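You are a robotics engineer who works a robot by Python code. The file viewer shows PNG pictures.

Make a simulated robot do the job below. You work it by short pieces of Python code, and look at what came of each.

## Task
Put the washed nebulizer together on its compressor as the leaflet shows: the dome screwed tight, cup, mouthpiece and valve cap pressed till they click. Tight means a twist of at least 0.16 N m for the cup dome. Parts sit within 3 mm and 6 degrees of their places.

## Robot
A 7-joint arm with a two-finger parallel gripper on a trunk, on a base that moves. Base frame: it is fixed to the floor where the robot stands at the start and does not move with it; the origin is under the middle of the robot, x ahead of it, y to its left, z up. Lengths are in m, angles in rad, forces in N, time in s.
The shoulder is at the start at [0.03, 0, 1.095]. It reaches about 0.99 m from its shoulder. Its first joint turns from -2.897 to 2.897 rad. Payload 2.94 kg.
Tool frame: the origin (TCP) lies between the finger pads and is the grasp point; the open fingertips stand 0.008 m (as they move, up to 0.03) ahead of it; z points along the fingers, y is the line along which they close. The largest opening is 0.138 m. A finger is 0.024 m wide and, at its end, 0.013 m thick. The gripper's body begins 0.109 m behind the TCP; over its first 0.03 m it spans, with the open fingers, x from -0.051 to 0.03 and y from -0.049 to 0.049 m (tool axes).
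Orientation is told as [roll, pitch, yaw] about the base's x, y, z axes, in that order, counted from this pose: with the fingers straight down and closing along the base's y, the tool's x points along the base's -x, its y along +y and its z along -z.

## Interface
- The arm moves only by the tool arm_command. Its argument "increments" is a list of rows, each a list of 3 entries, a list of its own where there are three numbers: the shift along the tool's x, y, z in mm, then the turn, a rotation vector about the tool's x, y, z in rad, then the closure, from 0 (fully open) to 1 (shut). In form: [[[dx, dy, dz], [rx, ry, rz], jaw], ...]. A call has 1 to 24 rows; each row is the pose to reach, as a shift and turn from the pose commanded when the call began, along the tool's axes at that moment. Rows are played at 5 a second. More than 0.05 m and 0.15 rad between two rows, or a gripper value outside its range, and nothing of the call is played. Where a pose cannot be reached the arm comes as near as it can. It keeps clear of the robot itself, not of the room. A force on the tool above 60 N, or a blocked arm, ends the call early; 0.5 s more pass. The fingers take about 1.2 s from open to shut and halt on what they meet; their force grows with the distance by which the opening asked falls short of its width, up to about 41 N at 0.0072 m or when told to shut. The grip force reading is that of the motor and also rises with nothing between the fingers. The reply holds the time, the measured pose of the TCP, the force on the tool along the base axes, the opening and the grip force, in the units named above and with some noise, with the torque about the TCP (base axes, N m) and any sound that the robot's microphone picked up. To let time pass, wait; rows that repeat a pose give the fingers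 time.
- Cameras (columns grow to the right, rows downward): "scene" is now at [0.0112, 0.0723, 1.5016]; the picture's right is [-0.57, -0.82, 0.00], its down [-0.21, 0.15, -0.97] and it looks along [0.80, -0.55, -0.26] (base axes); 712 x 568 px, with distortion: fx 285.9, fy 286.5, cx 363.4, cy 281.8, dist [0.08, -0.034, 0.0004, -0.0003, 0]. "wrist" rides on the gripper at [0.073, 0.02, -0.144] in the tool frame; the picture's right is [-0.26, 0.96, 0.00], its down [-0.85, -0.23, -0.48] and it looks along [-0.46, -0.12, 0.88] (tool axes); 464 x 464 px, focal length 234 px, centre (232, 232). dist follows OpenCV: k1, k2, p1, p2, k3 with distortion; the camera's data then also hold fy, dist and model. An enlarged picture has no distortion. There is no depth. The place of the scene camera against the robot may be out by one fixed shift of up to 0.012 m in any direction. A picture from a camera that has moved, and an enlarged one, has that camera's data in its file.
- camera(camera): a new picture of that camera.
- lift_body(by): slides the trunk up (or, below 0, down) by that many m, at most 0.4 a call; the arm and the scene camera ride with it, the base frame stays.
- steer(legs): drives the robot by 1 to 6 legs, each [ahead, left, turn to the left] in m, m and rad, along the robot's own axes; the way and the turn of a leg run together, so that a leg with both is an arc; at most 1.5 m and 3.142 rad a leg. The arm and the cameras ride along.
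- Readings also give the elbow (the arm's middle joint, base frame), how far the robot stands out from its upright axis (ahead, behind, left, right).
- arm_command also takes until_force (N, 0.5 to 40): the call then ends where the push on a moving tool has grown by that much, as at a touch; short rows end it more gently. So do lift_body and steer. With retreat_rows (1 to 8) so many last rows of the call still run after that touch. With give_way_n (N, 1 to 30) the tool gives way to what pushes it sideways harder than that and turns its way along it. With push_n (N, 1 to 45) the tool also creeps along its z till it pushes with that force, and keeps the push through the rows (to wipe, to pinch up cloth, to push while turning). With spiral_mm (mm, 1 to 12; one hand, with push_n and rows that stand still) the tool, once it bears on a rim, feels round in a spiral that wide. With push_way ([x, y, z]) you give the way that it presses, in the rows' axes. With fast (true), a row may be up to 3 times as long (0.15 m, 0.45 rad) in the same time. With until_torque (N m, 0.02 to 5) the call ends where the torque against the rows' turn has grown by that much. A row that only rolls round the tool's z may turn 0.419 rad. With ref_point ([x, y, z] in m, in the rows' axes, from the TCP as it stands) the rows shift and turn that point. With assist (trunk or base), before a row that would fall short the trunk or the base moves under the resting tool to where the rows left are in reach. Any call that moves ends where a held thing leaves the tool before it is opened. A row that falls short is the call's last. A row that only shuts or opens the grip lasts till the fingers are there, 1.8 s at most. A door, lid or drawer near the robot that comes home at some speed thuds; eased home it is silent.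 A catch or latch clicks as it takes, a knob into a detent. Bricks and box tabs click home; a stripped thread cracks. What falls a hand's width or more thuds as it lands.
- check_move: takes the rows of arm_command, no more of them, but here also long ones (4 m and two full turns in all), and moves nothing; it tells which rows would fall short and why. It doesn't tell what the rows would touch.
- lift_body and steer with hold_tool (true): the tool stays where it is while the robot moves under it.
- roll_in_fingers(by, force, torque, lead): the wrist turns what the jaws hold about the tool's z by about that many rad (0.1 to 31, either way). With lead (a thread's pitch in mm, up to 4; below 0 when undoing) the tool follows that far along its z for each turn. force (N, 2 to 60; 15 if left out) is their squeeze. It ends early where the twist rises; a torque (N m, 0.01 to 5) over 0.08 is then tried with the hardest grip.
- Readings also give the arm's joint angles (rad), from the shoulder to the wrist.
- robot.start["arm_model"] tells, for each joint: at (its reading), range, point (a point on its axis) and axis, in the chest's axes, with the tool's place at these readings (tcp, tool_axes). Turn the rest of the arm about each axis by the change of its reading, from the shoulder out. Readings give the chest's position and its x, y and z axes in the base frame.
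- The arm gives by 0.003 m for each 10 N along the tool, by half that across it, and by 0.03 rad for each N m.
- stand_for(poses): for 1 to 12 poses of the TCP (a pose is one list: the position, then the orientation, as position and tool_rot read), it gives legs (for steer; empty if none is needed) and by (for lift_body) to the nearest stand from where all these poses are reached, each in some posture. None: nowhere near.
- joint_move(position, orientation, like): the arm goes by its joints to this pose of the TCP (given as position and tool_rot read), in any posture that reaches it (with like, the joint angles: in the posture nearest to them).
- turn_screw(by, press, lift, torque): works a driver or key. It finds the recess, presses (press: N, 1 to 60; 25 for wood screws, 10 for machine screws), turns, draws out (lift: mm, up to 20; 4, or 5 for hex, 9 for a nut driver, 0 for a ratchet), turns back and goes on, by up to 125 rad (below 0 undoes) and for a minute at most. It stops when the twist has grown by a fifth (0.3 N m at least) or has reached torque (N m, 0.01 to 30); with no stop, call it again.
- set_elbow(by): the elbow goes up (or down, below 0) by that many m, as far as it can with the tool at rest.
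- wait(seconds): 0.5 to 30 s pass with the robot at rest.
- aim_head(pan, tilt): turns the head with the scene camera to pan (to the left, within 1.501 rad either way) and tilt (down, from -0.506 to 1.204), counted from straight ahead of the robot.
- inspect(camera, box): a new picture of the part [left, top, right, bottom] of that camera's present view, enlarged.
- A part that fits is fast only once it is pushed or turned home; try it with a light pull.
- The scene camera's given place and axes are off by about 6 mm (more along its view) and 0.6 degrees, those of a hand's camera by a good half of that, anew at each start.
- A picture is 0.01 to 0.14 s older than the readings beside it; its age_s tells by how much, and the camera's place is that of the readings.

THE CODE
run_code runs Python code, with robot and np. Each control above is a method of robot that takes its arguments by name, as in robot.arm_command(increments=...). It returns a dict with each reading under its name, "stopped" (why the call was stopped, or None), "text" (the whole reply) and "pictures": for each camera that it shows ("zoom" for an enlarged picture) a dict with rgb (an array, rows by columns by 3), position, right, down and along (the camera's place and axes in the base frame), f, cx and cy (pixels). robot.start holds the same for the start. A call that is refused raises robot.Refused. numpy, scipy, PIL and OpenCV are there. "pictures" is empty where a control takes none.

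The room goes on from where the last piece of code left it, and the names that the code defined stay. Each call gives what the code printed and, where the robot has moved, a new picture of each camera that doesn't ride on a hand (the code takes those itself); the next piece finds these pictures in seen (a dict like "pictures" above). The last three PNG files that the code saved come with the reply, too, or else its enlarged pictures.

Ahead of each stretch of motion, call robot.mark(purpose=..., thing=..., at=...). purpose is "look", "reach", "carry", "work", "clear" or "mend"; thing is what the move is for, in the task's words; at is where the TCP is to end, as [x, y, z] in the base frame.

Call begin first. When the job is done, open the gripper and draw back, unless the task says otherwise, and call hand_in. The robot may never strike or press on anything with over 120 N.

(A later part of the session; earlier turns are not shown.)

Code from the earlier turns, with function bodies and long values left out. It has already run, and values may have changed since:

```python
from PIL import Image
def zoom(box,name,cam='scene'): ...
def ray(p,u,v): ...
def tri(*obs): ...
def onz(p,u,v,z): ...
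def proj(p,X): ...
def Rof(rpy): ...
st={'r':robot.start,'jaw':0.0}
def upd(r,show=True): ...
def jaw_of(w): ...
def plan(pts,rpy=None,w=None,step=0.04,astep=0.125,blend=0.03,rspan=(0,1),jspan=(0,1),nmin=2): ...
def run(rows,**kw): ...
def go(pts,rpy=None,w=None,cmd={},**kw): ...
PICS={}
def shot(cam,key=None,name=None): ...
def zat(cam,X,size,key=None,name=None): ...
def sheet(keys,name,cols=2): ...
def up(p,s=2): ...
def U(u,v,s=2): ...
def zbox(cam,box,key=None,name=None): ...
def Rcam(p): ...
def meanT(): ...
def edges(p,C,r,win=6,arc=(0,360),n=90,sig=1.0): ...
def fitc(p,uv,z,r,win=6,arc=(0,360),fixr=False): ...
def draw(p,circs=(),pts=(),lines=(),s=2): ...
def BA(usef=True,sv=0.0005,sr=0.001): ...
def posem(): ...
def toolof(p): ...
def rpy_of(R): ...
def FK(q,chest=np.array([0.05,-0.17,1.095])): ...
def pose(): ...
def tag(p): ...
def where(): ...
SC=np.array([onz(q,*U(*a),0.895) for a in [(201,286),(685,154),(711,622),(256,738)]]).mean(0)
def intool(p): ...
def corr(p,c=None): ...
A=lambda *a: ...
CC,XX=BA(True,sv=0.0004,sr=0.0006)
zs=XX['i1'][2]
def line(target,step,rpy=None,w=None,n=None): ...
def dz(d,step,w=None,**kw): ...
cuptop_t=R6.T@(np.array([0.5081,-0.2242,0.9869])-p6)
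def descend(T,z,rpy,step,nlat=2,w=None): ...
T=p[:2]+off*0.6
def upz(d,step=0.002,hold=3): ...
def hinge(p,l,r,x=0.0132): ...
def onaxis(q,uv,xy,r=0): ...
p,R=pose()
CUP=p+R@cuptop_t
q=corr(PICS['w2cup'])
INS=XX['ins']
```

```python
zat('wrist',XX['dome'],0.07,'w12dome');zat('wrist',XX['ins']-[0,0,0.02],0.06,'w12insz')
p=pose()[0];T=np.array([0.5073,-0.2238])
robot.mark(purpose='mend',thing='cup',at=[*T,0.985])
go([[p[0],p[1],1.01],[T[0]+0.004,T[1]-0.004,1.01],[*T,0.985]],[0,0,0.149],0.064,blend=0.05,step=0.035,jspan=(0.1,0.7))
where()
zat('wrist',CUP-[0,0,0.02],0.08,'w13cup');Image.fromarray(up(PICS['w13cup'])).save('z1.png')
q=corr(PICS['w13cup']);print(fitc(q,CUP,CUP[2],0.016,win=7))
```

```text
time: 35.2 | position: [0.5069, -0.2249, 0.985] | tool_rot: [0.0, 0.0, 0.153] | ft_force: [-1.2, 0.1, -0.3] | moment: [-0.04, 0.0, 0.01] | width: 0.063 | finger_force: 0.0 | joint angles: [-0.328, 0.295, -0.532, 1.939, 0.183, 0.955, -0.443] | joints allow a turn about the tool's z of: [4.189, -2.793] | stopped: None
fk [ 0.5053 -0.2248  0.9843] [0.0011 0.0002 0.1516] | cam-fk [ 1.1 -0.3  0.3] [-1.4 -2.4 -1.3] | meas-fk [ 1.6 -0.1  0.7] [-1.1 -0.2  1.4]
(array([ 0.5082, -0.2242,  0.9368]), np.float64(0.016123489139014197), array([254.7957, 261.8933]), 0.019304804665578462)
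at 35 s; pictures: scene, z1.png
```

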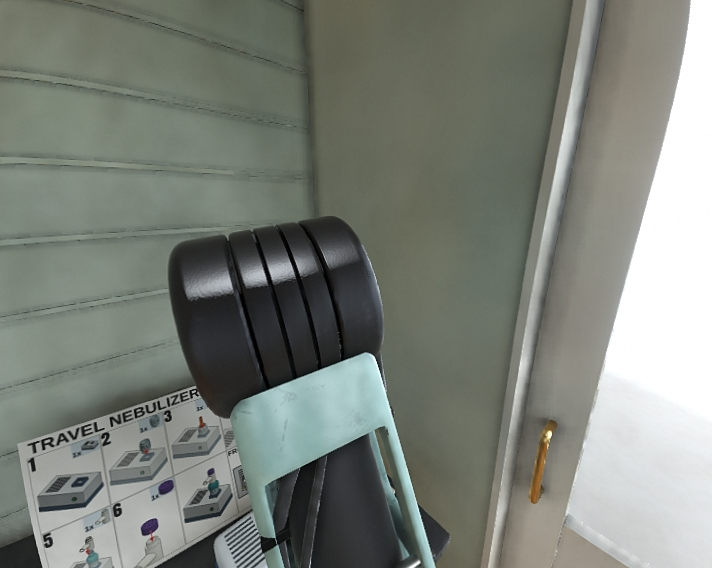

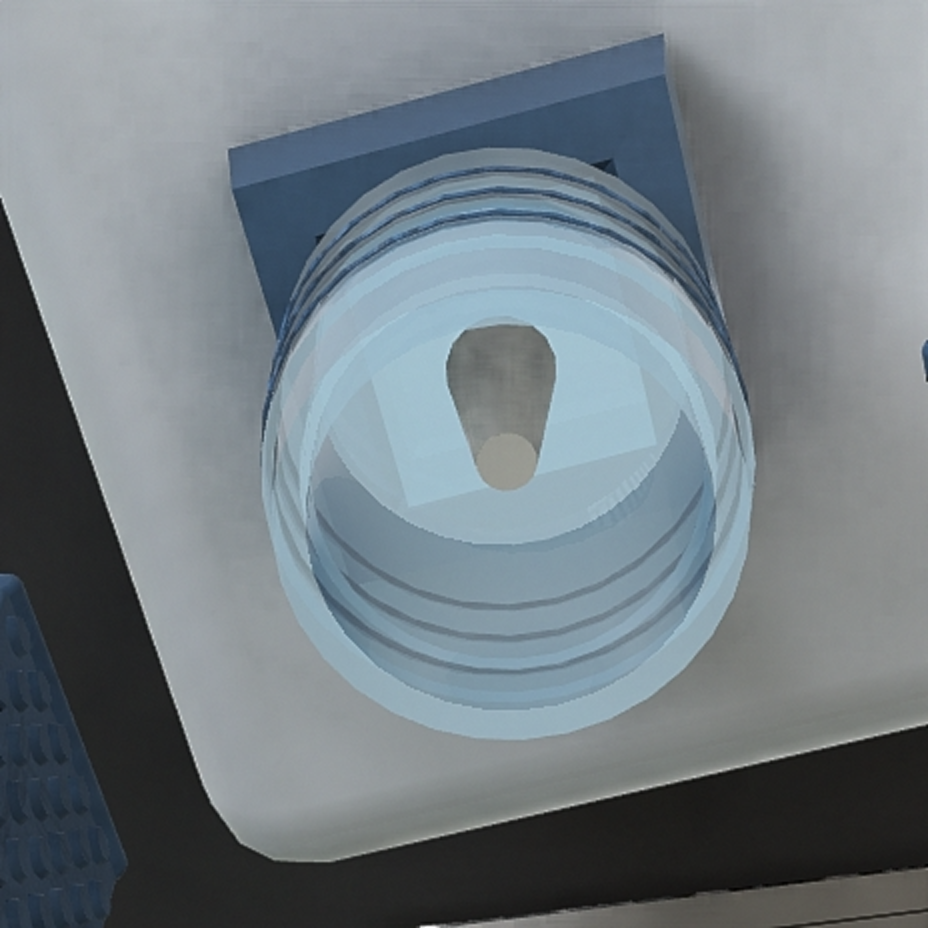

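```python
T=np.array([0.5074,-0.2241])
robot.mark(purpose='mend',thing='cup',at=[*T,0.927])
go([[*T,0.96],[*T,0.9272]],None,None,step=0.02);p=where()
go([[*(p[:2]+0.7*(T-p[:2])),p[2]]],None,0.034,nmin=5);p=where()
zbox('wrist',[160,150,330,320],'w14cup','z1.png')
r=run(descend(p[:2],0.944,None,0.005));p=where()
zat('wrist',SC+[0,0,0.008],0.07,'w15sock');Image.fromarray(up(PICS['w15sock'])).save('z2.png')
zbox('wrist',[160,150,330,320],'w15cup')
print(fitc(corr(PICS['w15cup']),U(428,450),p[2]+0.011,0.016,win=4))
```

```text
time: 36.3 | position: [0.5085, -0.2239, 0.9268] | tool_rot: [0.001, 0.0, 0.152] | ft_force: [-0.2, -0.2, 0.1] | moment: [0.06, 0.0, 0.0] | width: 0.063 | finger_force: 0.0 | joint angles: [-0.284, 0.4, -0.487, 1.986, 0.255, 0.813, -0.497] | joints allow a turn about the tool's z of: [4.189, -3.665] | stopped: None
fk [ 0.51  -0.224  0.927] [ 0.0004 -0.0016  0.1503] | cam-fk [1.4 0.  0.2] [-0.5  0.8  0.1] | meas-fk [-1.5  0.1 -0.2] [0.6 1.6 1.7]
time: 38.5 | position: [0.5079, -0.2252, 0.927] | tool_rot: [0.0, -0.002, 0.152] | ft_force: [0.3, 0.1, 0.4] | moment: [0.0, 0.0, -0.02] | width: 0.0401 | finger_force: 23.8 | joint angles: [-0.288, 0.393, -0.489, 1.997, 0.253, 0.808, -0.496] | joints allow a turn about the tool's z of: [4.189, -3.665] | stopped: None
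fk [ 0.507  -0.2233  0.9269] [ 0.0003 -0.0021  0.1508] | cam-fk [ 0.8 -0.7  0.3] [-1.6 -0.4  0.5] | meas-fk [ 0.9 -1.9  0.1] [-0.3  0.1  1.2]
time: 39.6 | position: [0.5091, -0.2242, 0.9442] | tool_rot: [0.0, -0.003, 0.152] | ft_force: [0.0, -0.3, -0.3] | moment: [-0.01, 0.01, 0.0] | width: 0.0401 | finger_force: 24.1 | joint angles: [-0.297, 0.365, -0.497, 1.977, 0.23, 0.852, -0.478] | joints allow a turn about the tool's z of: [4.189, -2.793] | stopped: None
fk [ 0.5084 -0.2229  0.9439] [ 0.0007 -0.0021  0.1534] | cam-fk [ 1.2 -1.6  0.5] [-0.7 -0.2 -2.8] | meas-fk [ 0.7 -1.3  0.3] [-0.7 -0.9 -1.4]
(array([ 0.5083, -0.2233,  0.9549]), np.float64(0.0160370620517044), array([213.4732, 223.2056]), 0.03203577457210581)
at 40 s; pictures: scene, z1.png, z2.png
```

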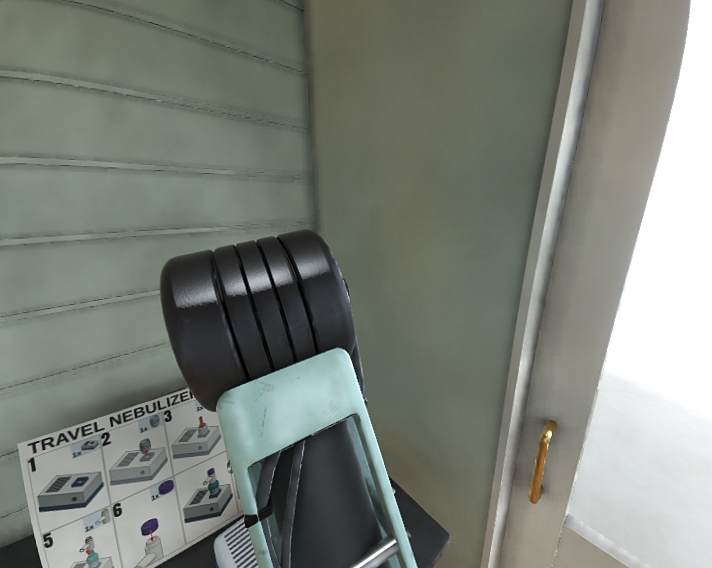

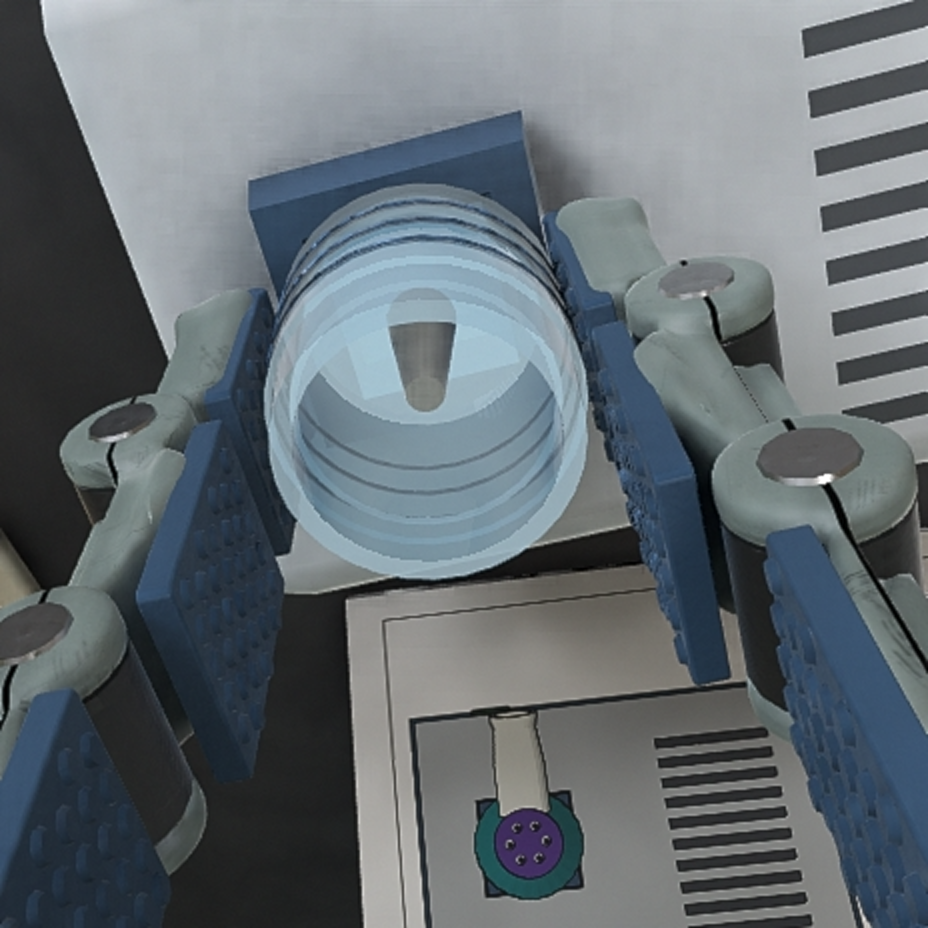

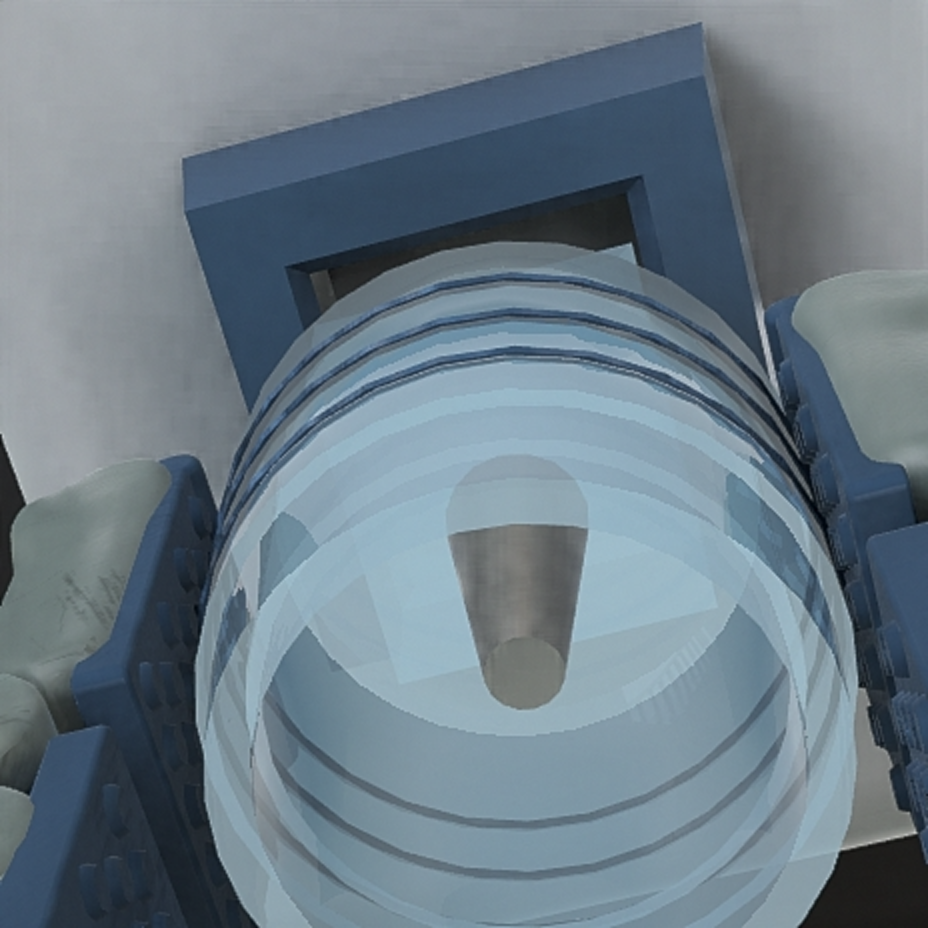

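```python
p,R=pose();top=fitc(corr(PICS['w15cup']),U(428,450),p[2]+0.0111,0.016,win=4)[0];cuptop_t=R.T@(top-p);foot=top+R@[0,0,0.056]
q=corr(PICS['w15sock']);a=onz(q,*U(286,266),zs);b=onz(q,*U(642,175),zs);d=b-a;sock=(a+b)/2+0.5*np.array([d[1],-d[0],0]);print(foot,sock)
off=(sock-foot)[:2];print(off);assert np.linalg.norm(off)<0.002
T=p[:2]+off*0.7
robot.mark(purpose='work',thing='cup',at=[*T,0.926])
rows=descend(T,0.918,None,0.0015);rows+=[rows[-1]]*2
r=run(rows,until_force=26);where()
f=r['mean force'][2]
r=upz((f-4)/2.3/1000)
```

```text
[ 0.5084 -0.2232  0.899 ] [ 0.5068 -0.2233  0.8945]
[-0.0016 -0.0001]
time: 43.8 | position: [0.5074, -0.2235, 0.9254] | tool_rot: [-0.001, -0.009, 0.15] | ft_force: [0.0, 0.0, 17.2] | mean force: [0.11, -0.26, 16.76] | moment: [-0.01, 0.0, -0.02] | width: 0.0401 | finger_force: 24.0 | joint angles: [-0.279, 0.396, -0.482, 1.997, 0.253, 0.799, -0.497] | joints allow a turn about the tool's z of: [4.189, -3.665] | heard: snap | stopped: None
fk [ 0.5086 -0.2249  0.9253] [-0.0017 -0.0067  0.1492] | cam-fk [0.1 0.5 0.8] [ 0.9 -2.3 -1.2] | meas-fk [-1.2  1.4  0.1] [ 0.7 -2.3  0.8]
time: 44.9 | position: [0.5075, -0.2236, 0.9254] | tool_rot: [0.002, -0.006, 0.15] | ft_force: [-0.1, 0.1, 3.2] | mean force: [-0.34, -0.09, 4.35] | moment: [-0.02, -0.05, 0.04] | width: 0.0401 | finger_force: 23.4 | joint angles: [-0.279, 0.394, -0.48, 1.997, 0.251, 0.803, -0.496] | joints allow a turn about the tool's z of: [4.189, -3.665] | stopped: None
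   fk z 0.9259
at 45 s; pictures: scene
```

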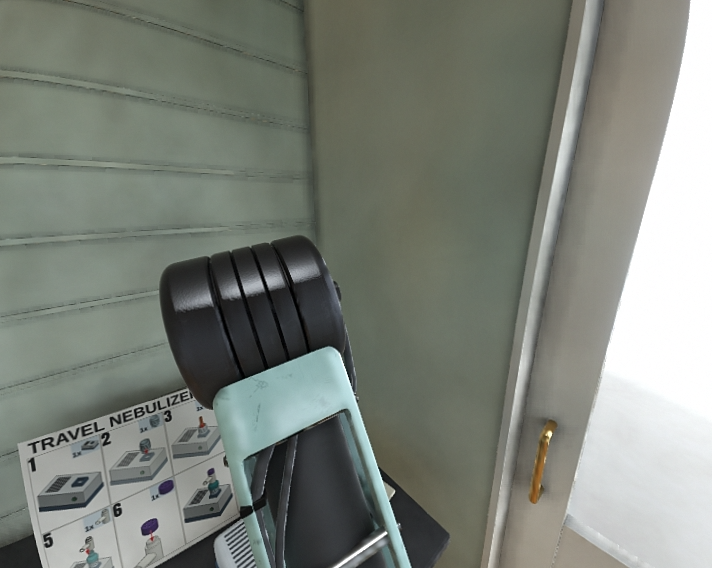

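```python
r=upz(0.0021,step=0.0011)
assert 'heard' not in r
zbox('wrist',[160,150,330,320],'w16cup')
robot.mark(purpose='clear',thing='cup',at=[*T,0.926])
j=st['jaw']
r=run([[[0,0,1.3],[0,0,0],j],[[0,0,2.6],[0,0,0],j],[[0,0,2.6],[0,0,0],j],[[0,0,2.6],[0,0,0],jaw_of(0.042)],[[0,0,2.6],[0,0,0],jaw_of(0.05)],[[0,0,2.6],[0,0,0],jaw_of(0.058)]])
zbox('wrist',[160,150,330,320],'w17cup','z1.png')
```

```text
time: 45.8 | position: [0.5074, -0.2235, 0.9255] | tool_rot: [0.0, -0.006, 0.15] | ft_force: [3.1, -1.4, 0.1] | mean force: [2.28, -1.3, -0.16] | moment: [-0.04, -0.12, -0.01] | width: 0.0401 | finger_force: 23.5 | joint angles: [-0.281, 0.393, -0.482, 2.0, 0.25, 0.799, -0.494] | joints allow a turn about the tool's z of: [4.189, -3.665] | stopped: None
   fk z 0.9257
time: 47.5 | position: [0.5068, -0.2246, 0.9236] | tool_rot: [0.003, -0.004, 0.15] | ft_force: [0.2, -0.4, 0.1] | mean force: [0.09, -0.11, 0.9] | moment: [0.03, -0.05, 0.02] | width: 0.0577 | finger_force: 0.1 | joint angles: [-0.278, 0.398, -0.478, 2.0, 0.255, 0.798, -0.499] | joints allow a turn about the tool's z of: [4.189, -3.665] | stopped: None
at 48 s; pictures: scene, z1.png
```

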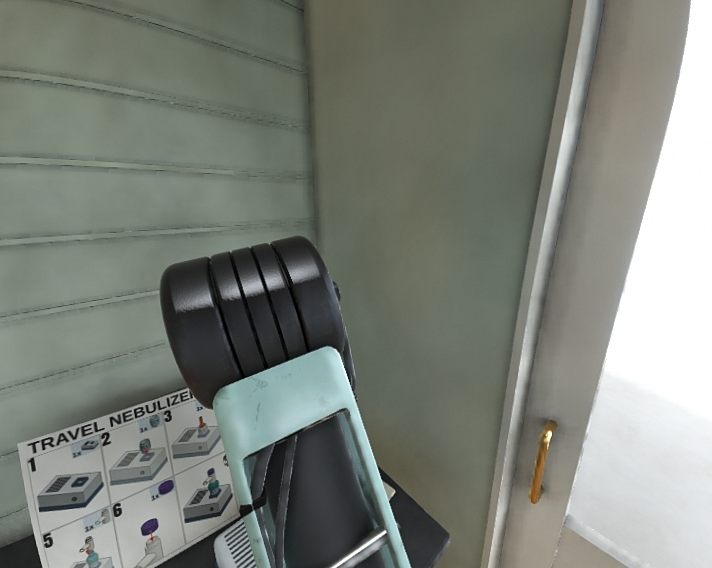

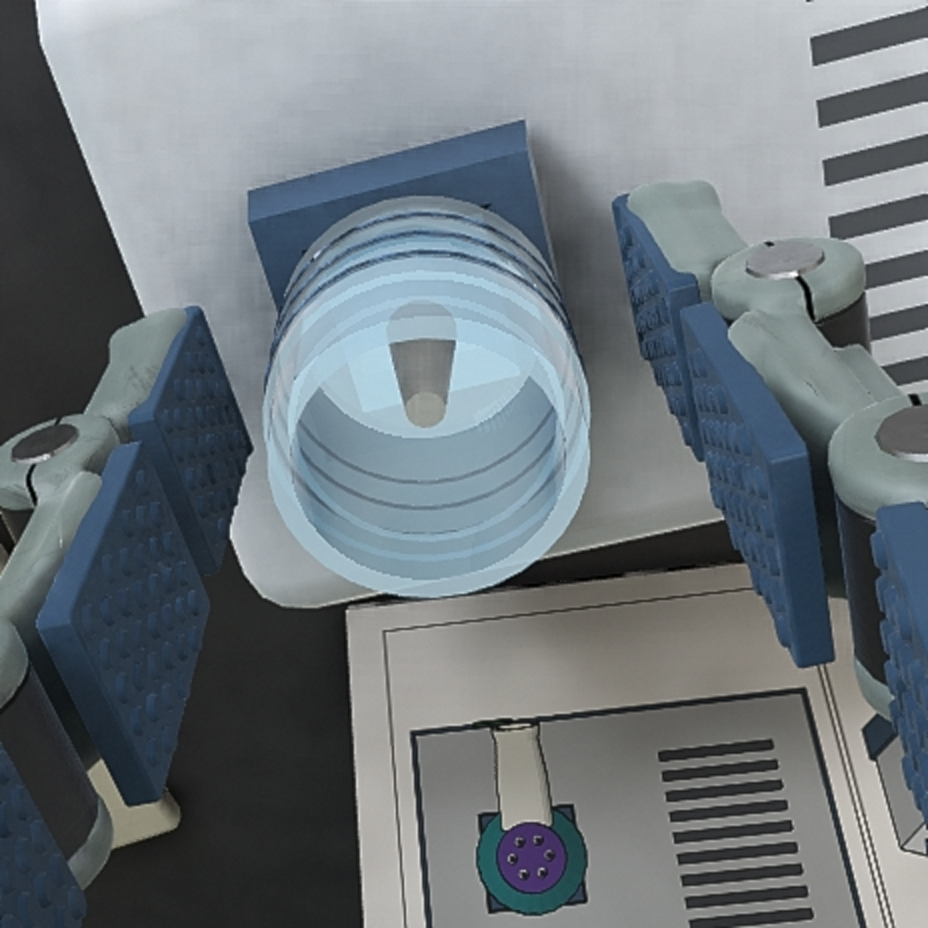

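```python
def height(key,C,r0,win=5):
    q=corr(PICS[key]);C1,r,uv,e=fitc(q,C,C[2],r0,win=win);o=q['position'];return o+(C1-o)*r0/r
for k in ('w11cup','w13cup','w14cup','w16cup','w17cup'): print(k,height(k,CUP,0.01602,6),PICS[k]['fk'][0])
o=fitc(corr(PICS['w12insz']),XX['ins'],XX['ins'][2],0.005,win=4);print(o,XX['ins'])
print(hinge(PICS['w12ins'],U(133,417),U(684,281)))
Image.fromarray(draw(corr(PICS['w12insz']),[(o[0],o[1]),(o[0]-[0,0,0.054],0.012)])).save('z1.png')
```

```text
w11cup [ 0.5075 -0.2239  0.9374] [ 0.5069 -0.2236  0.9257]
w13cup [ 0.5077 -0.2242  0.938 ] [ 0.5053 -0.2248  0.9843]
w14cup [ 0.5069 -0.2237  0.938 ] [ 0.507  -0.2233  0.9269]
w16cup [ 0.5074 -0.2247  0.9369] [ 0.5075 -0.2244  0.9257]
w17cup [ 0.508  -0.2237  0.9372] [ 0.5072 -0.2232  0.9234]
(array([ 0.612 , -0.3749,  0.8677]), np.float64(0.0050242741808603905), array([253.9055, 255.4504]), 0.012516815576647192) [ 0.6114 -0.3746  0.8677]
[[ 0.0132 -0.0321 -0.012 ]
 [ 0.0132  0.0319 -0.0118]]
at 48 s; pictures: z1.png
```

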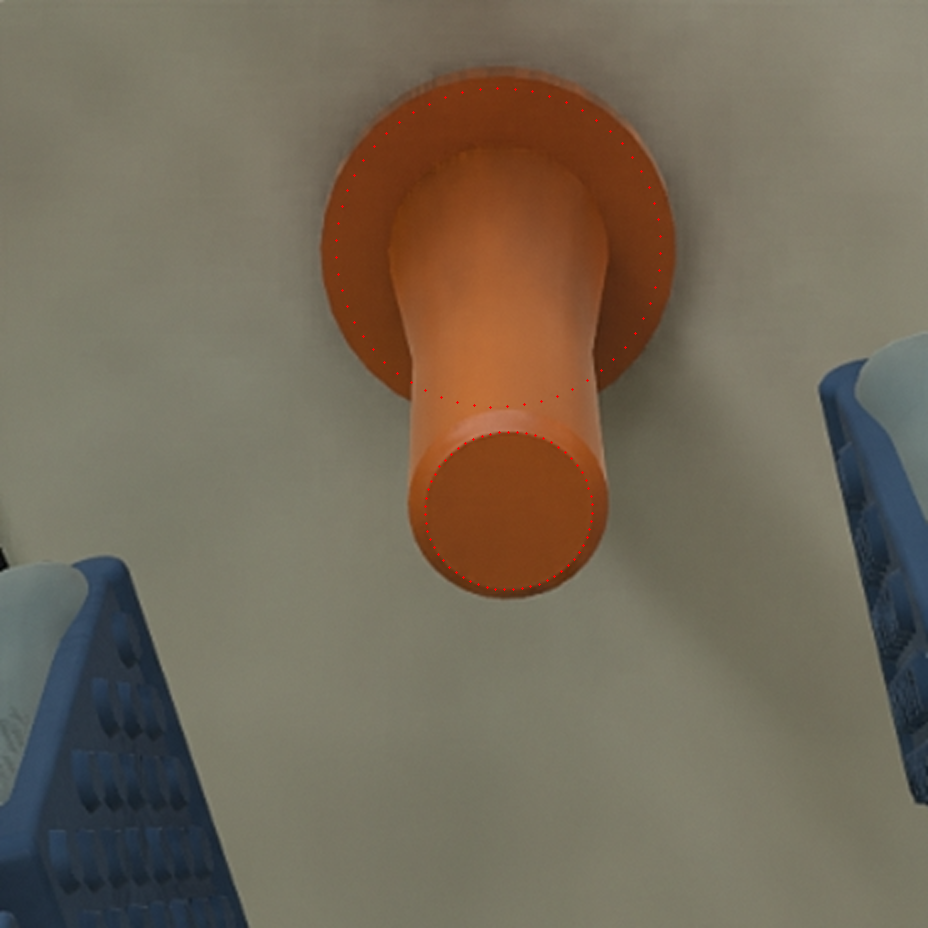

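```python
CUP=np.array([0.5076,-0.2240,0.9372])
INS=np.array([0.6117,-0.3747,0.8677]);p=pose()[0]
robot.mark(purpose='reach',thing='orange nozzle insert',at=[INS[0],INS[1],0.8792])
go([[p[0],p[1],1.005],[INS[0],INS[1],0.995],[INS[0],INS[1],0.8792]],[0.001,-0.001,0.2],0.036,blend=0.04,step=0.03,jspan=(0.4,0.75),rspan=(0.3,0.8))
where()
zbox('wrist',[185,160,295,270],'w18ins','z1.png')
o=fitc(corr(PICS['w18ins']),INS,INS[2],0.005,win=5);print(o)
```

```text
time: 51.1 | position: [0.6089, -0.375, 0.8792] | tool_rot: [0.001, -0.001, 0.198] | ft_force: [-0.2, 0.6, -0.1] | moment: [0.0, 0.02, 0.0] | width: 0.0364 | finger_force: 0.0 | joint angles: [0.082, 0.791, -0.438, 1.475, 0.377, 0.962, -0.822] | joints allow a turn about the tool's z of: [4.189, -2.967] | stopped: None
fk [ 0.61   -0.3747  0.8797] [0.0015 0.0017 0.1986] | cam-fk [ 1.   0.6 -0.9] [-0.3 -2.5  0.5] | meas-fk [-1.1 -0.3 -0.5] [-0.5 -2.7 -0.6]
(array([ 0.6114, -0.3749,  0.8677]), np.float64(0.005241933522209975), array([222.6563, 246.2303]), 0.06290384574575772)
at 51 s; pictures: scene, z1.png
```

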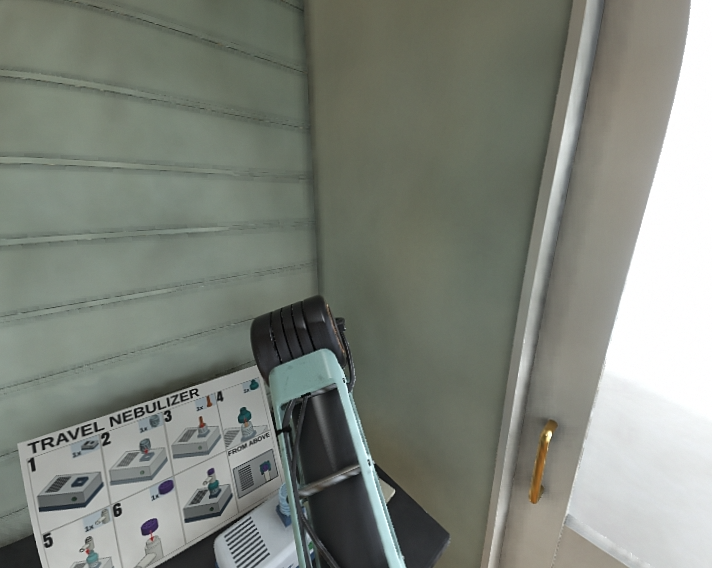

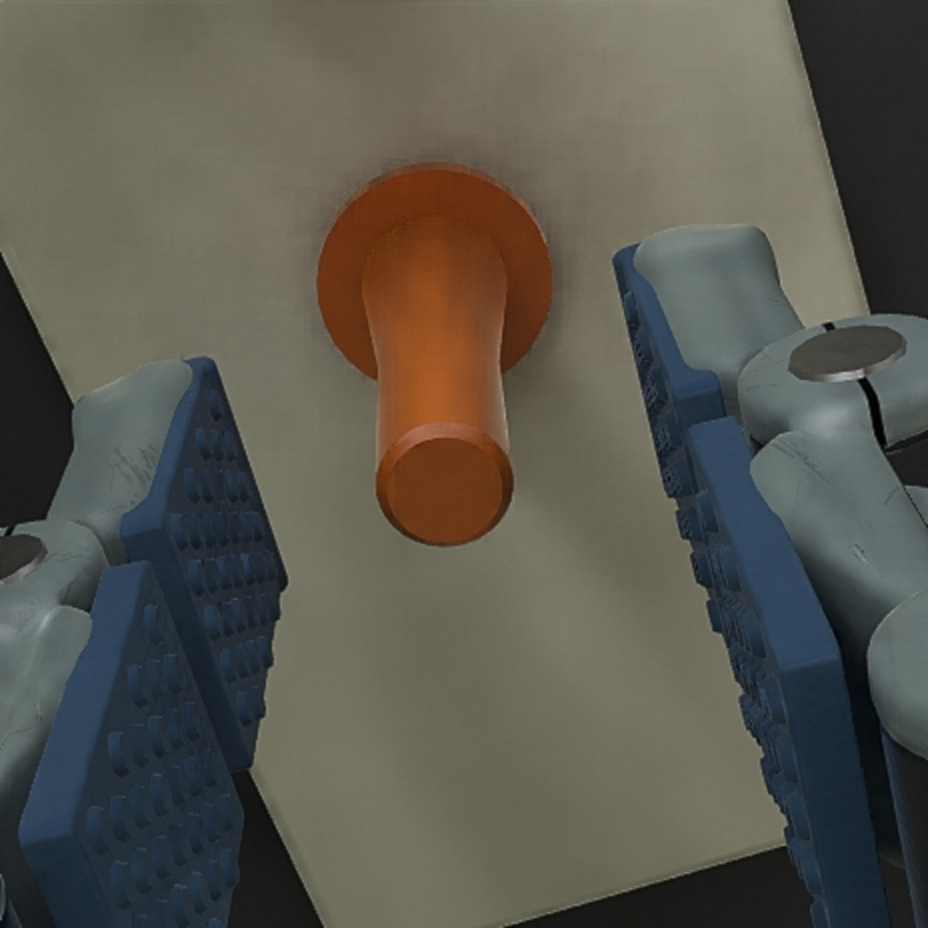

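```python
p=pose()[0]
go([[p[0]+0.0008,p[1]-0.0002,p[2]-0.0003]],None,0.008,nmin=6)
zbox('wrist',[185,160,295,270],'w19ins','z1.png')
assert 0.008<st['r']['width']<0.015 and st['r']['finger_force']>6
robot.mark(purpose='carry',thing='orange nozzle insert',at=[CUP[0],CUP[1],1.018])
p=pose()[0]
go([[p[0],p[1],1.04],[CUP[0]+0.003,CUP[1]-0.003,1.04],[CUP[0],CUP[1],1.018]],[0,0,0.15],None,blend=0.06,step=0.032,rspan=(0.2,0.95))
where()
zbox('wrist',[185,160,295,270],'w20ins','z2.png')
```

```text
time: 53.5 | position: [0.611, -0.3759, 0.8792] | tool_rot: [0.001, -0.001, 0.198] | ft_force: [0.3, 0.6, 0.4] | moment: [0.01, -0.02, 0.0] | width: 0.0123 | finger_force: 15.2 | joint angles: [0.086, 0.794, -0.436, 1.471, 0.377, 0.963, -0.822] | joints allow a turn about the tool's z of: [4.189, -2.967] | stopped: None
time: 56.6 | position: [0.5091, -0.2252, 1.0179] | tool_rot: [-0.004, 0.004, 0.146] | ft_force: [0.0, -0.9, 0.4] | moment: [-0.01, 0.02, 0.01] | width: 0.0123 | finger_force: 15.6 | joint angles: [-0.309, 0.251, -0.501, 1.88, 0.131, 1.047, -0.389] | joints allow a turn about the tool's z of: [4.189, -2.618] | stopped: None
fk [ 0.5078 -0.2252  1.0181] [-0.0051  0.0047  0.1442] | cam-fk [ 1.2 -0.   0.3] [-2.2 -1.3  1.5] | meas-fk [ 1.3  0.  -0.2] [ 1.1 -0.7  1.8]
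at 57 s; pictures: scene, z1.png, z2.png
```

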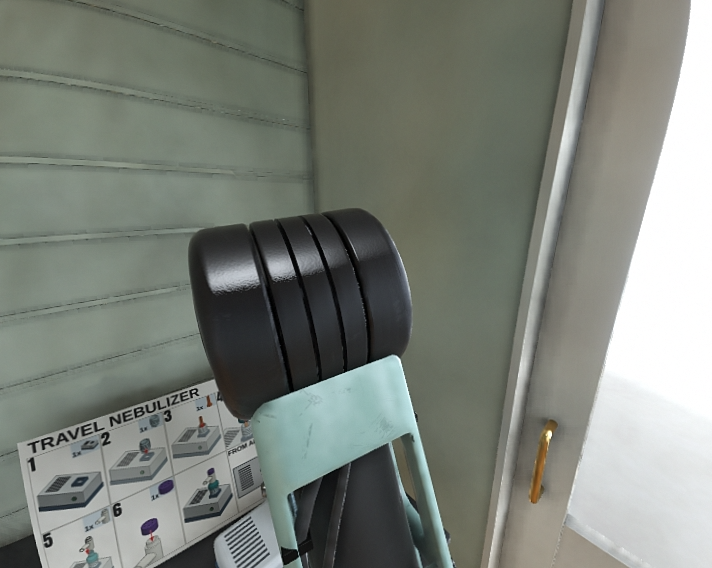

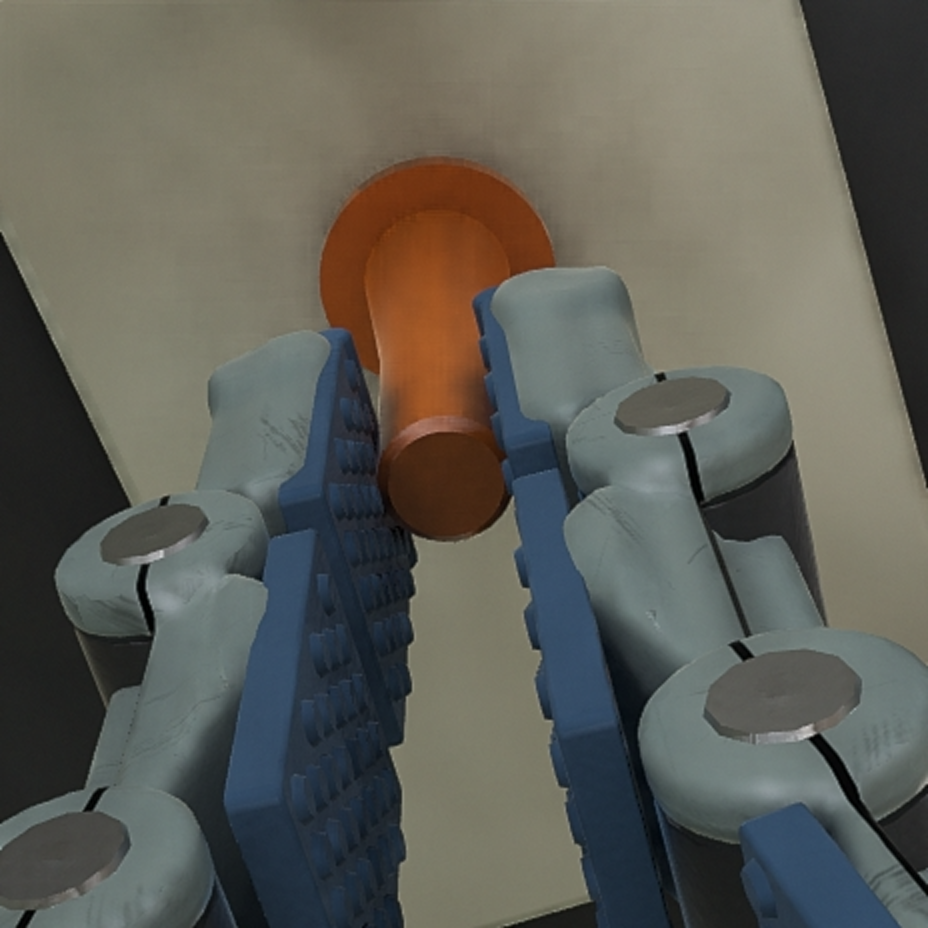

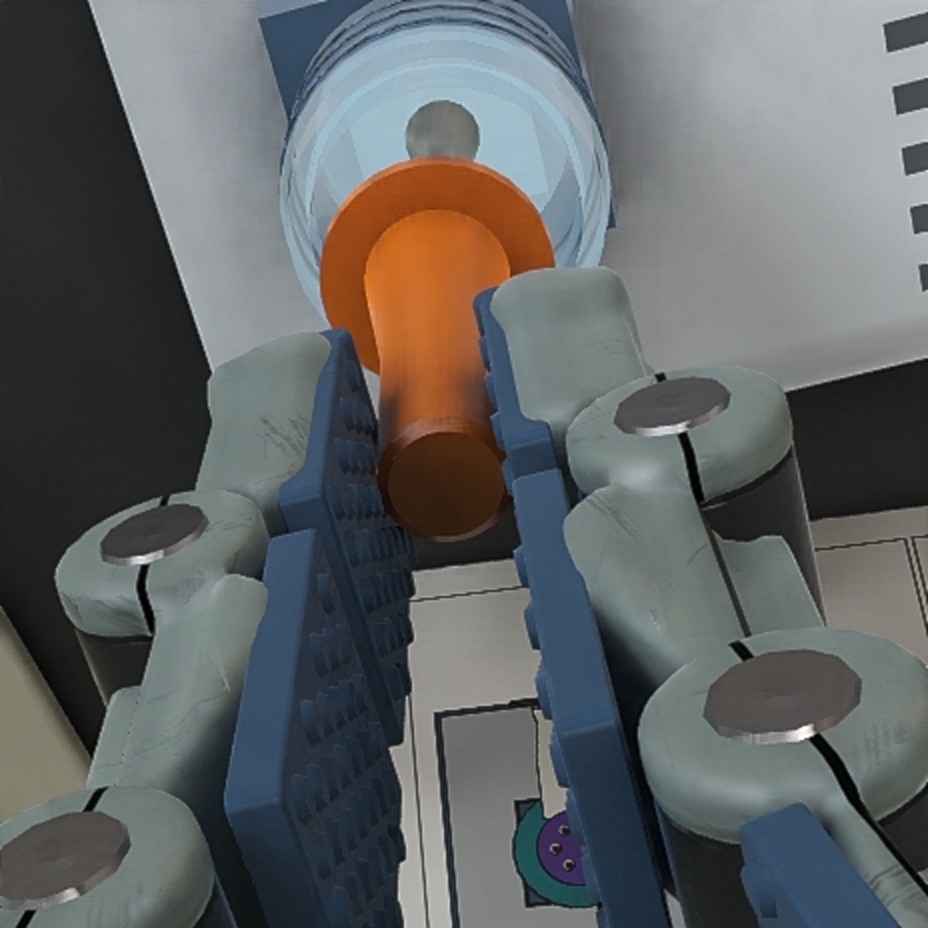

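```python
q=corr(PICS['w19ins']);p19,R19=q['fk'];fl=fitc(q,U(437,278),0.8137,0.013,win=3,arc=(110,300));print(fl,p19)
fl_t=R19.T@(fl[0]-p19);print(fl_t,hinge(PICS['w19ins'],U(154,531),U(672,403)))
p,R=pose();F=p+R@fl_t;q=corr(PICS['w20ins'])
nz=fitc(q,U(442,137),0.8992,0.0052,win=3,arc=(90,280));rim=fitc(q,CUP,CUP[2],0.016,win=3,arc=(70,300));print(F,nz,rim)
Image.fromarray(draw(q,[(F,fl[1]),(nz[0],nz[1]),(rim[0],rim[1]),(rim[0],0.0188)])).save('z1.png')
```

```text
(array([ 0.6108, -0.3759,  0.8137]), np.float64(0.012998937672111806), array([218.2358, 139.6074]), 0.022576507869602122) [ 0.6104 -0.3759  0.879 ]
[-0.0006 -0.0002  0.0653] [[ 0.0132 -0.0194 -0.0138]
 [ 0.0132  0.0192 -0.0136]]
[ 0.5081 -0.2257  0.9528] (array([ 0.5068, -0.2243,  0.8992]), np.float64(0.004951060128551994), array([220.7063,  68.2732]), 0.02629213061602735) (array([ 0.5069, -0.2244,  0.9372]), np.float64(0.016026191496249603), array([222.4751, 112.1524]), 0.06070125765851933)
at 57 s; pictures: z1.png
```

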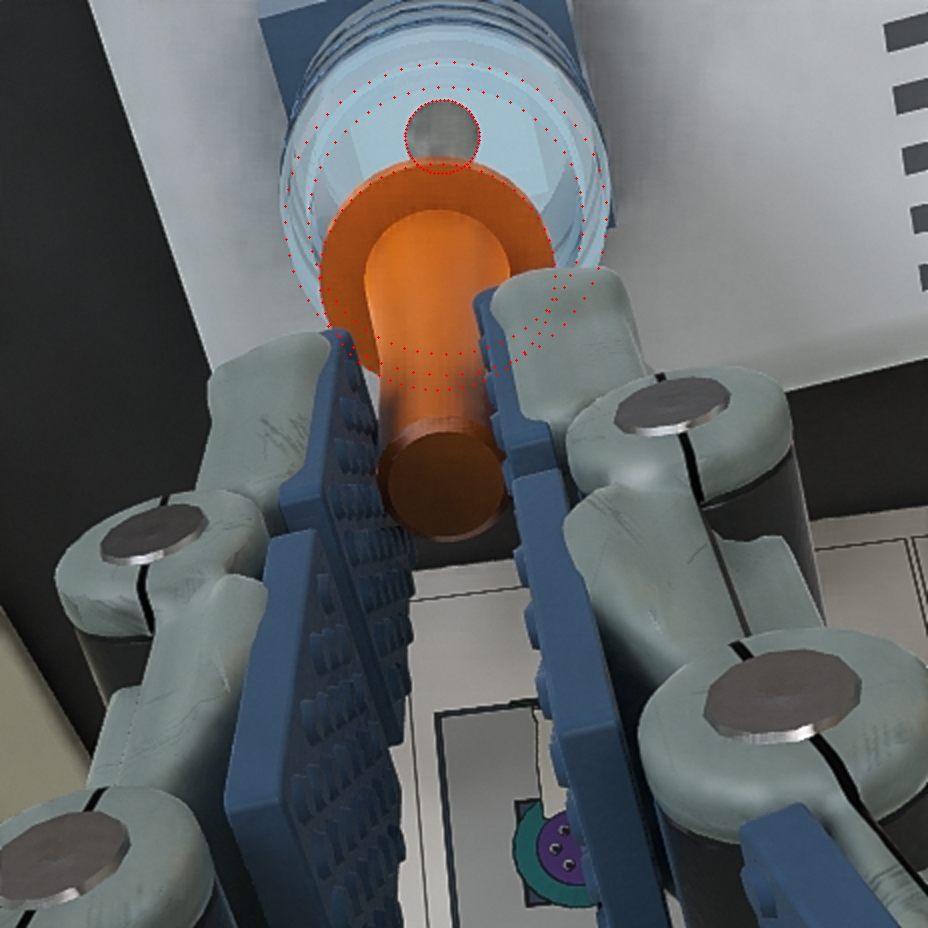

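```python
p=pose()[0];T=p[:2]+[-0.0015,0.0008]
robot.mark(purpose='carry',thing='orange nozzle insert',at=[*T,0.967])
r=run(descend(T,0.995,[-0.004,0.003,0.146],0.005,nlat=2),until_force=3);where()
zbox('wrist',[185,160,295,270],'w21ins')
p,R=pose();F=p+R@fl_t;q=corr(PICS['w21ins']);rim=fitc(q,CUP,CUP[2],0.016,win=4,arc=(80,300));print(F,rim)
Image.fromarray(draw(q,[(F,fl[1]),(rim[0],rim[1]),(rim[0],0.0188)])).save('z1.png')
```

```text
time: 58.1 | position: [0.509, -0.2235, 0.9946] | tool_rot: [0.0, 0.001, 0.153] | ft_force: [-0.1, -0.7, 0.5] | moment: [0.04, -0.03, 0.02] | width: 0.0123 | finger_force: 15.2 | joint angles: [-0.34, 0.286, -0.539, 1.916, 0.176, 0.984, -0.429] | joints allow a turn about the tool's z of: [4.189, -2.793] | stopped: None
fk [ 0.5087 -0.2226  0.9951] [ 0.0003 -0.0018  0.1502] | cam-fk [-0.8 -0.3  1. ] [-0.9  2.   0.2] | meas-fk [ 0.3 -0.9 -0.5] [-0.3  2.8  2.8]
[ 0.5094 -0.2226  0.9299] (array([ 0.508 , -0.2239,  0.9372]), np.float64(0.016002785251416785), array([212.343 , 145.7343]), 0.05778998515088875)
at 58 s; pictures: scene, z1.png
```

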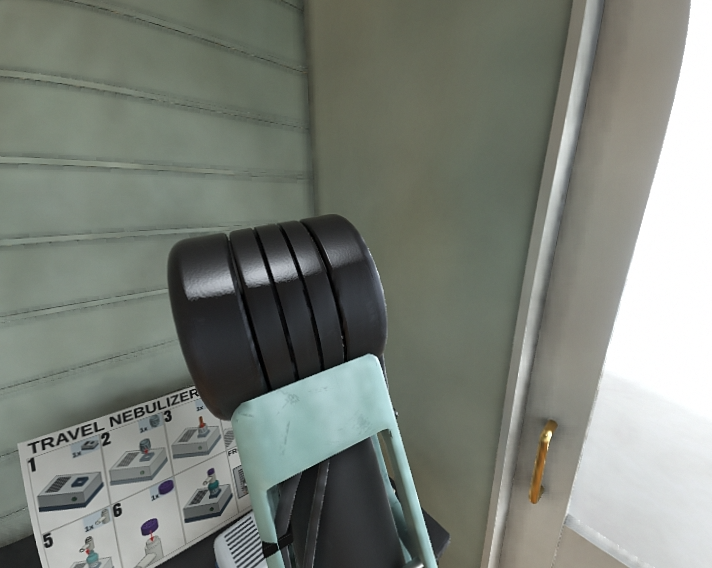

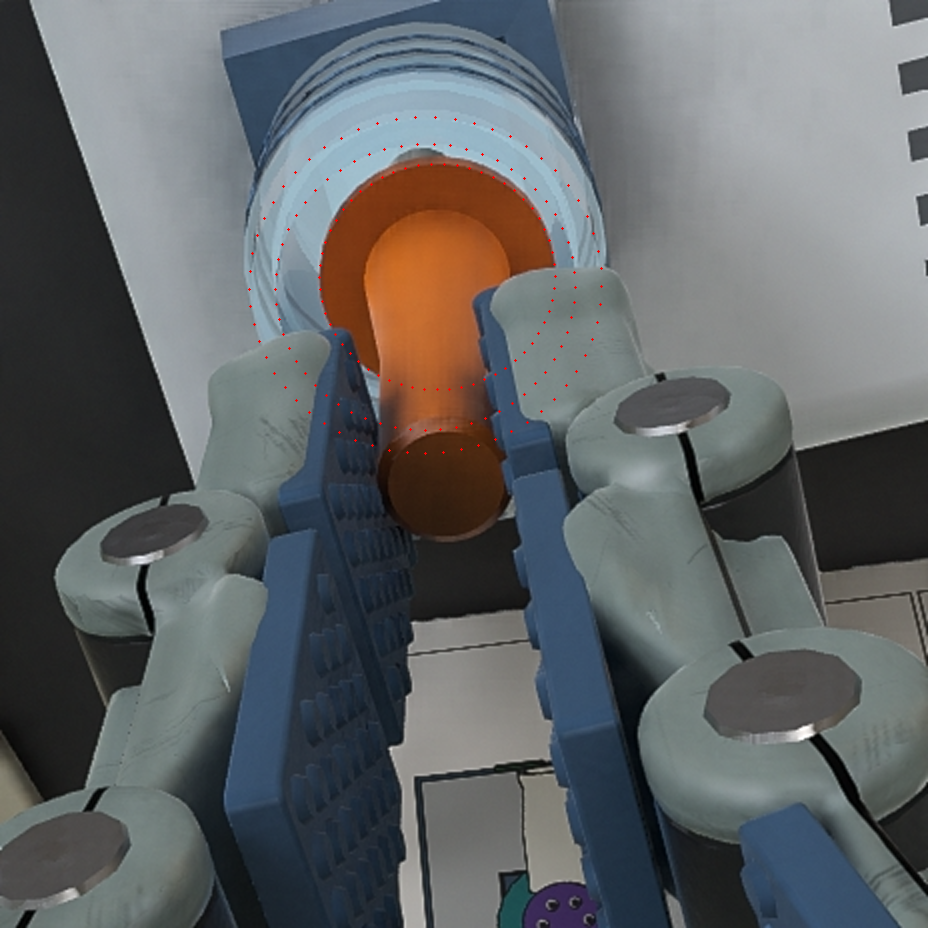

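```python
p=pose()[0];T=p[:2]+(rim[0]-F)[:2]*0.9
r=run(descend(T,0.9635,None,0.002,nlat=2),until_force=2.5);where()
zbox('wrist',[185,160,295,270],'w22ins')
p,R=pose();F=p+R@fl_t;q=corr(PICS['w22ins']);rim=fitc(q,CUP,CUP[2],0.016,win=4,arc=(110,280));print(F,rim)
Image.fromarray(draw(q,[(F,fl[1]),(rim[0],rim[1]),(rim[0],0.0188)])).save('z1.png')
```

```text
time: 61.7 | position: [0.507, -0.2242, 0.9672] | tool_rot: [0.0, -0.001, 0.153] | ft_force: [-0.5, 0.9, 1.2] | moment: [0.02, 0.02, -0.04] | width: 0.0123 | finger_force: 15.0 | joint angles: [-0.319, 0.323, -0.524, 1.958, 0.202, 0.911, -0.456] | joints allow a turn about the tool's z of: [4.189, -2.793] | stopped in row 16: the force on the tool changed by as much as was asked; the commanded pose now lies on the row's line, as far along as the tool got | stopped: stopped in row 16: the force on the tool changed by as much as was asked; the commanded pose now lies on the row's line, as far along as the tool got
fk [ 0.506  -0.2251  0.9674] [-0.0005 -0.0003  0.149 ] | cam-fk [1.6 1.  1.3] [1.1 0.  1.6] | meas-fk [ 1.   0.9 -0.2] [ 0.5 -0.7  4. ]
[ 0.5066 -0.2252  0.9021] (array([ 0.5074, -0.224 ,  0.9372]), np.float64(0.016106181355342232), array([227.7348, 204.4922]), 0.14116561466481076)
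at 62 s; pictures: scene, z1.png
```

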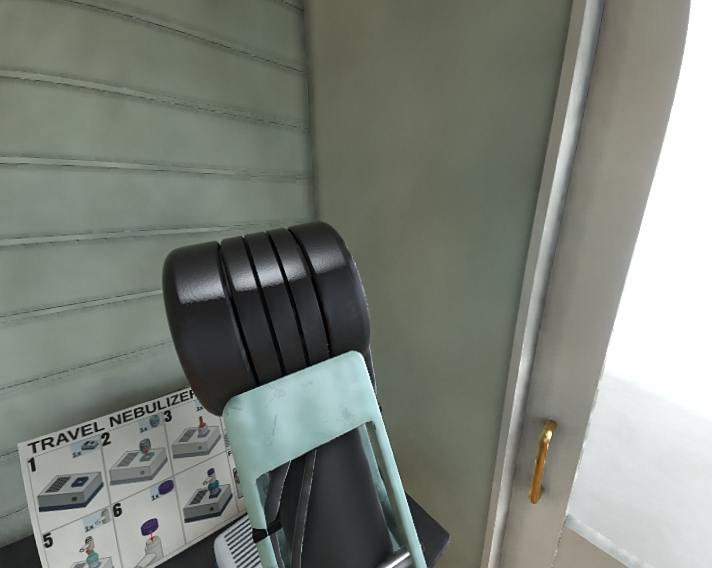

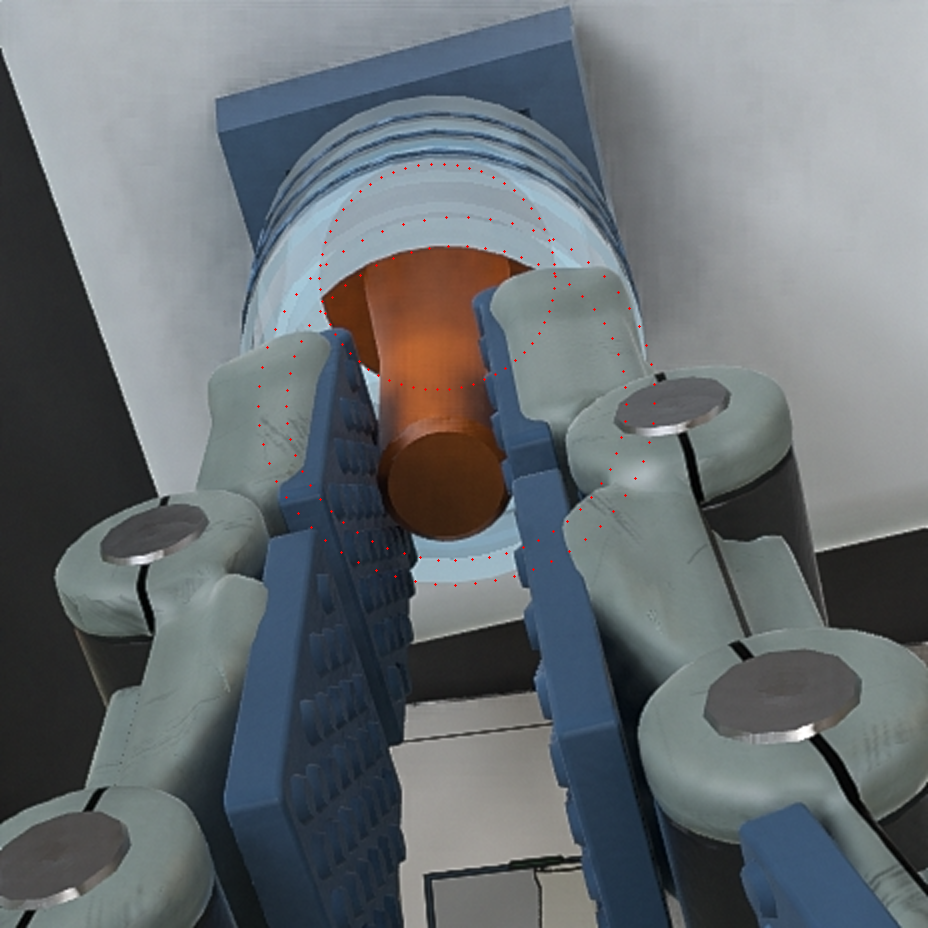

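```python
p,R=pose();d=(R.T@np.array([0.0005,0.0008,0.0003])*1000).round(3).tolist();j=st['jaw']
robot.mark(purpose='clear',thing='orange nozzle insert',at=[CUP[0],CUP[1],1.01])
r=run([[d,[0,0,0],j],[d,[0,0,0],j],[d,[0,0,0],jaw_of(0.016)],[d,[0,0,0],jaw_of(0.026)],[d,[0,0,0],jaw_of(0.036)]])
p=pose()[0]
go([[p[0],p[1],1.005]],None,0.066,step=0.02);where()
zat('wrist',CUP-[0,0,0.01],0.08,'w23cup')
q=corr(PICS['w23cup']);rim=fitc(q,CUP,CUP[2],0.016,win=5);it=fitc(q,CUP,0.956,0.005,win=6);print(rim,it)
Image.fromarray(draw(q,[(it[0],it[1]),(rim[0],rim[1]),(np.r_[rim[0][:2],0.902],0.013)])).save('z1.png')
```

```text
time: 63.4 | position: [0.5079, -0.2223, 0.9685] | tool_rot: [-0.001, -0.001, 0.153] | ft_force: [0.2, 0.9, 0.6] | mean force: [0.23, -0.17, -0.01] | moment: [0.0, 0.01, 0.0] | width: 0.036 | finger_force: 0.0 | joint angles: [-0.325, 0.321, -0.522, 1.958, 0.199, 0.911, -0.449] | joints allow a turn about the tool's z of: [4.189, -2.793] | stopped: None
time: 64.3 | position: [0.5065, -0.2236, 1.0066] | tool_rot: [-0.004, -0.001, 0.153] | ft_force: [-0.3, 0.4, 0.4] | moment: [-0.02, 0.0, 0.01] | width: 0.066 | finger_force: 0.1 | joint angles: [-0.339, 0.265, -0.532, 1.908, 0.155, 1.005, -0.414] | joints allow a turn about the tool's z of: [4.189, -2.793] | stopped: None
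fk [ 0.5075 -0.2227  1.0053] [-0.0039 -0.0032  0.1535] | cam-fk [0.7 0.1 0.7] [ 1.7  1.  -2.6] | meas-fk [-1.  -0.9  1.3] [-0.1  2.2 -0.5]
(array([ 0.5079, -0.2246,  0.9372]), np.float64(0.015992611380408746), array([251.6694, 233.8112]), 0.02350269348590922) (array([ 0.5081, -0.2243,  0.956 ]), np.float64(0.0052824025500228505), array([254.8979, 276.1646]), 0.05166296531498773)
at 64 s; pictures: scene, z1.png
```

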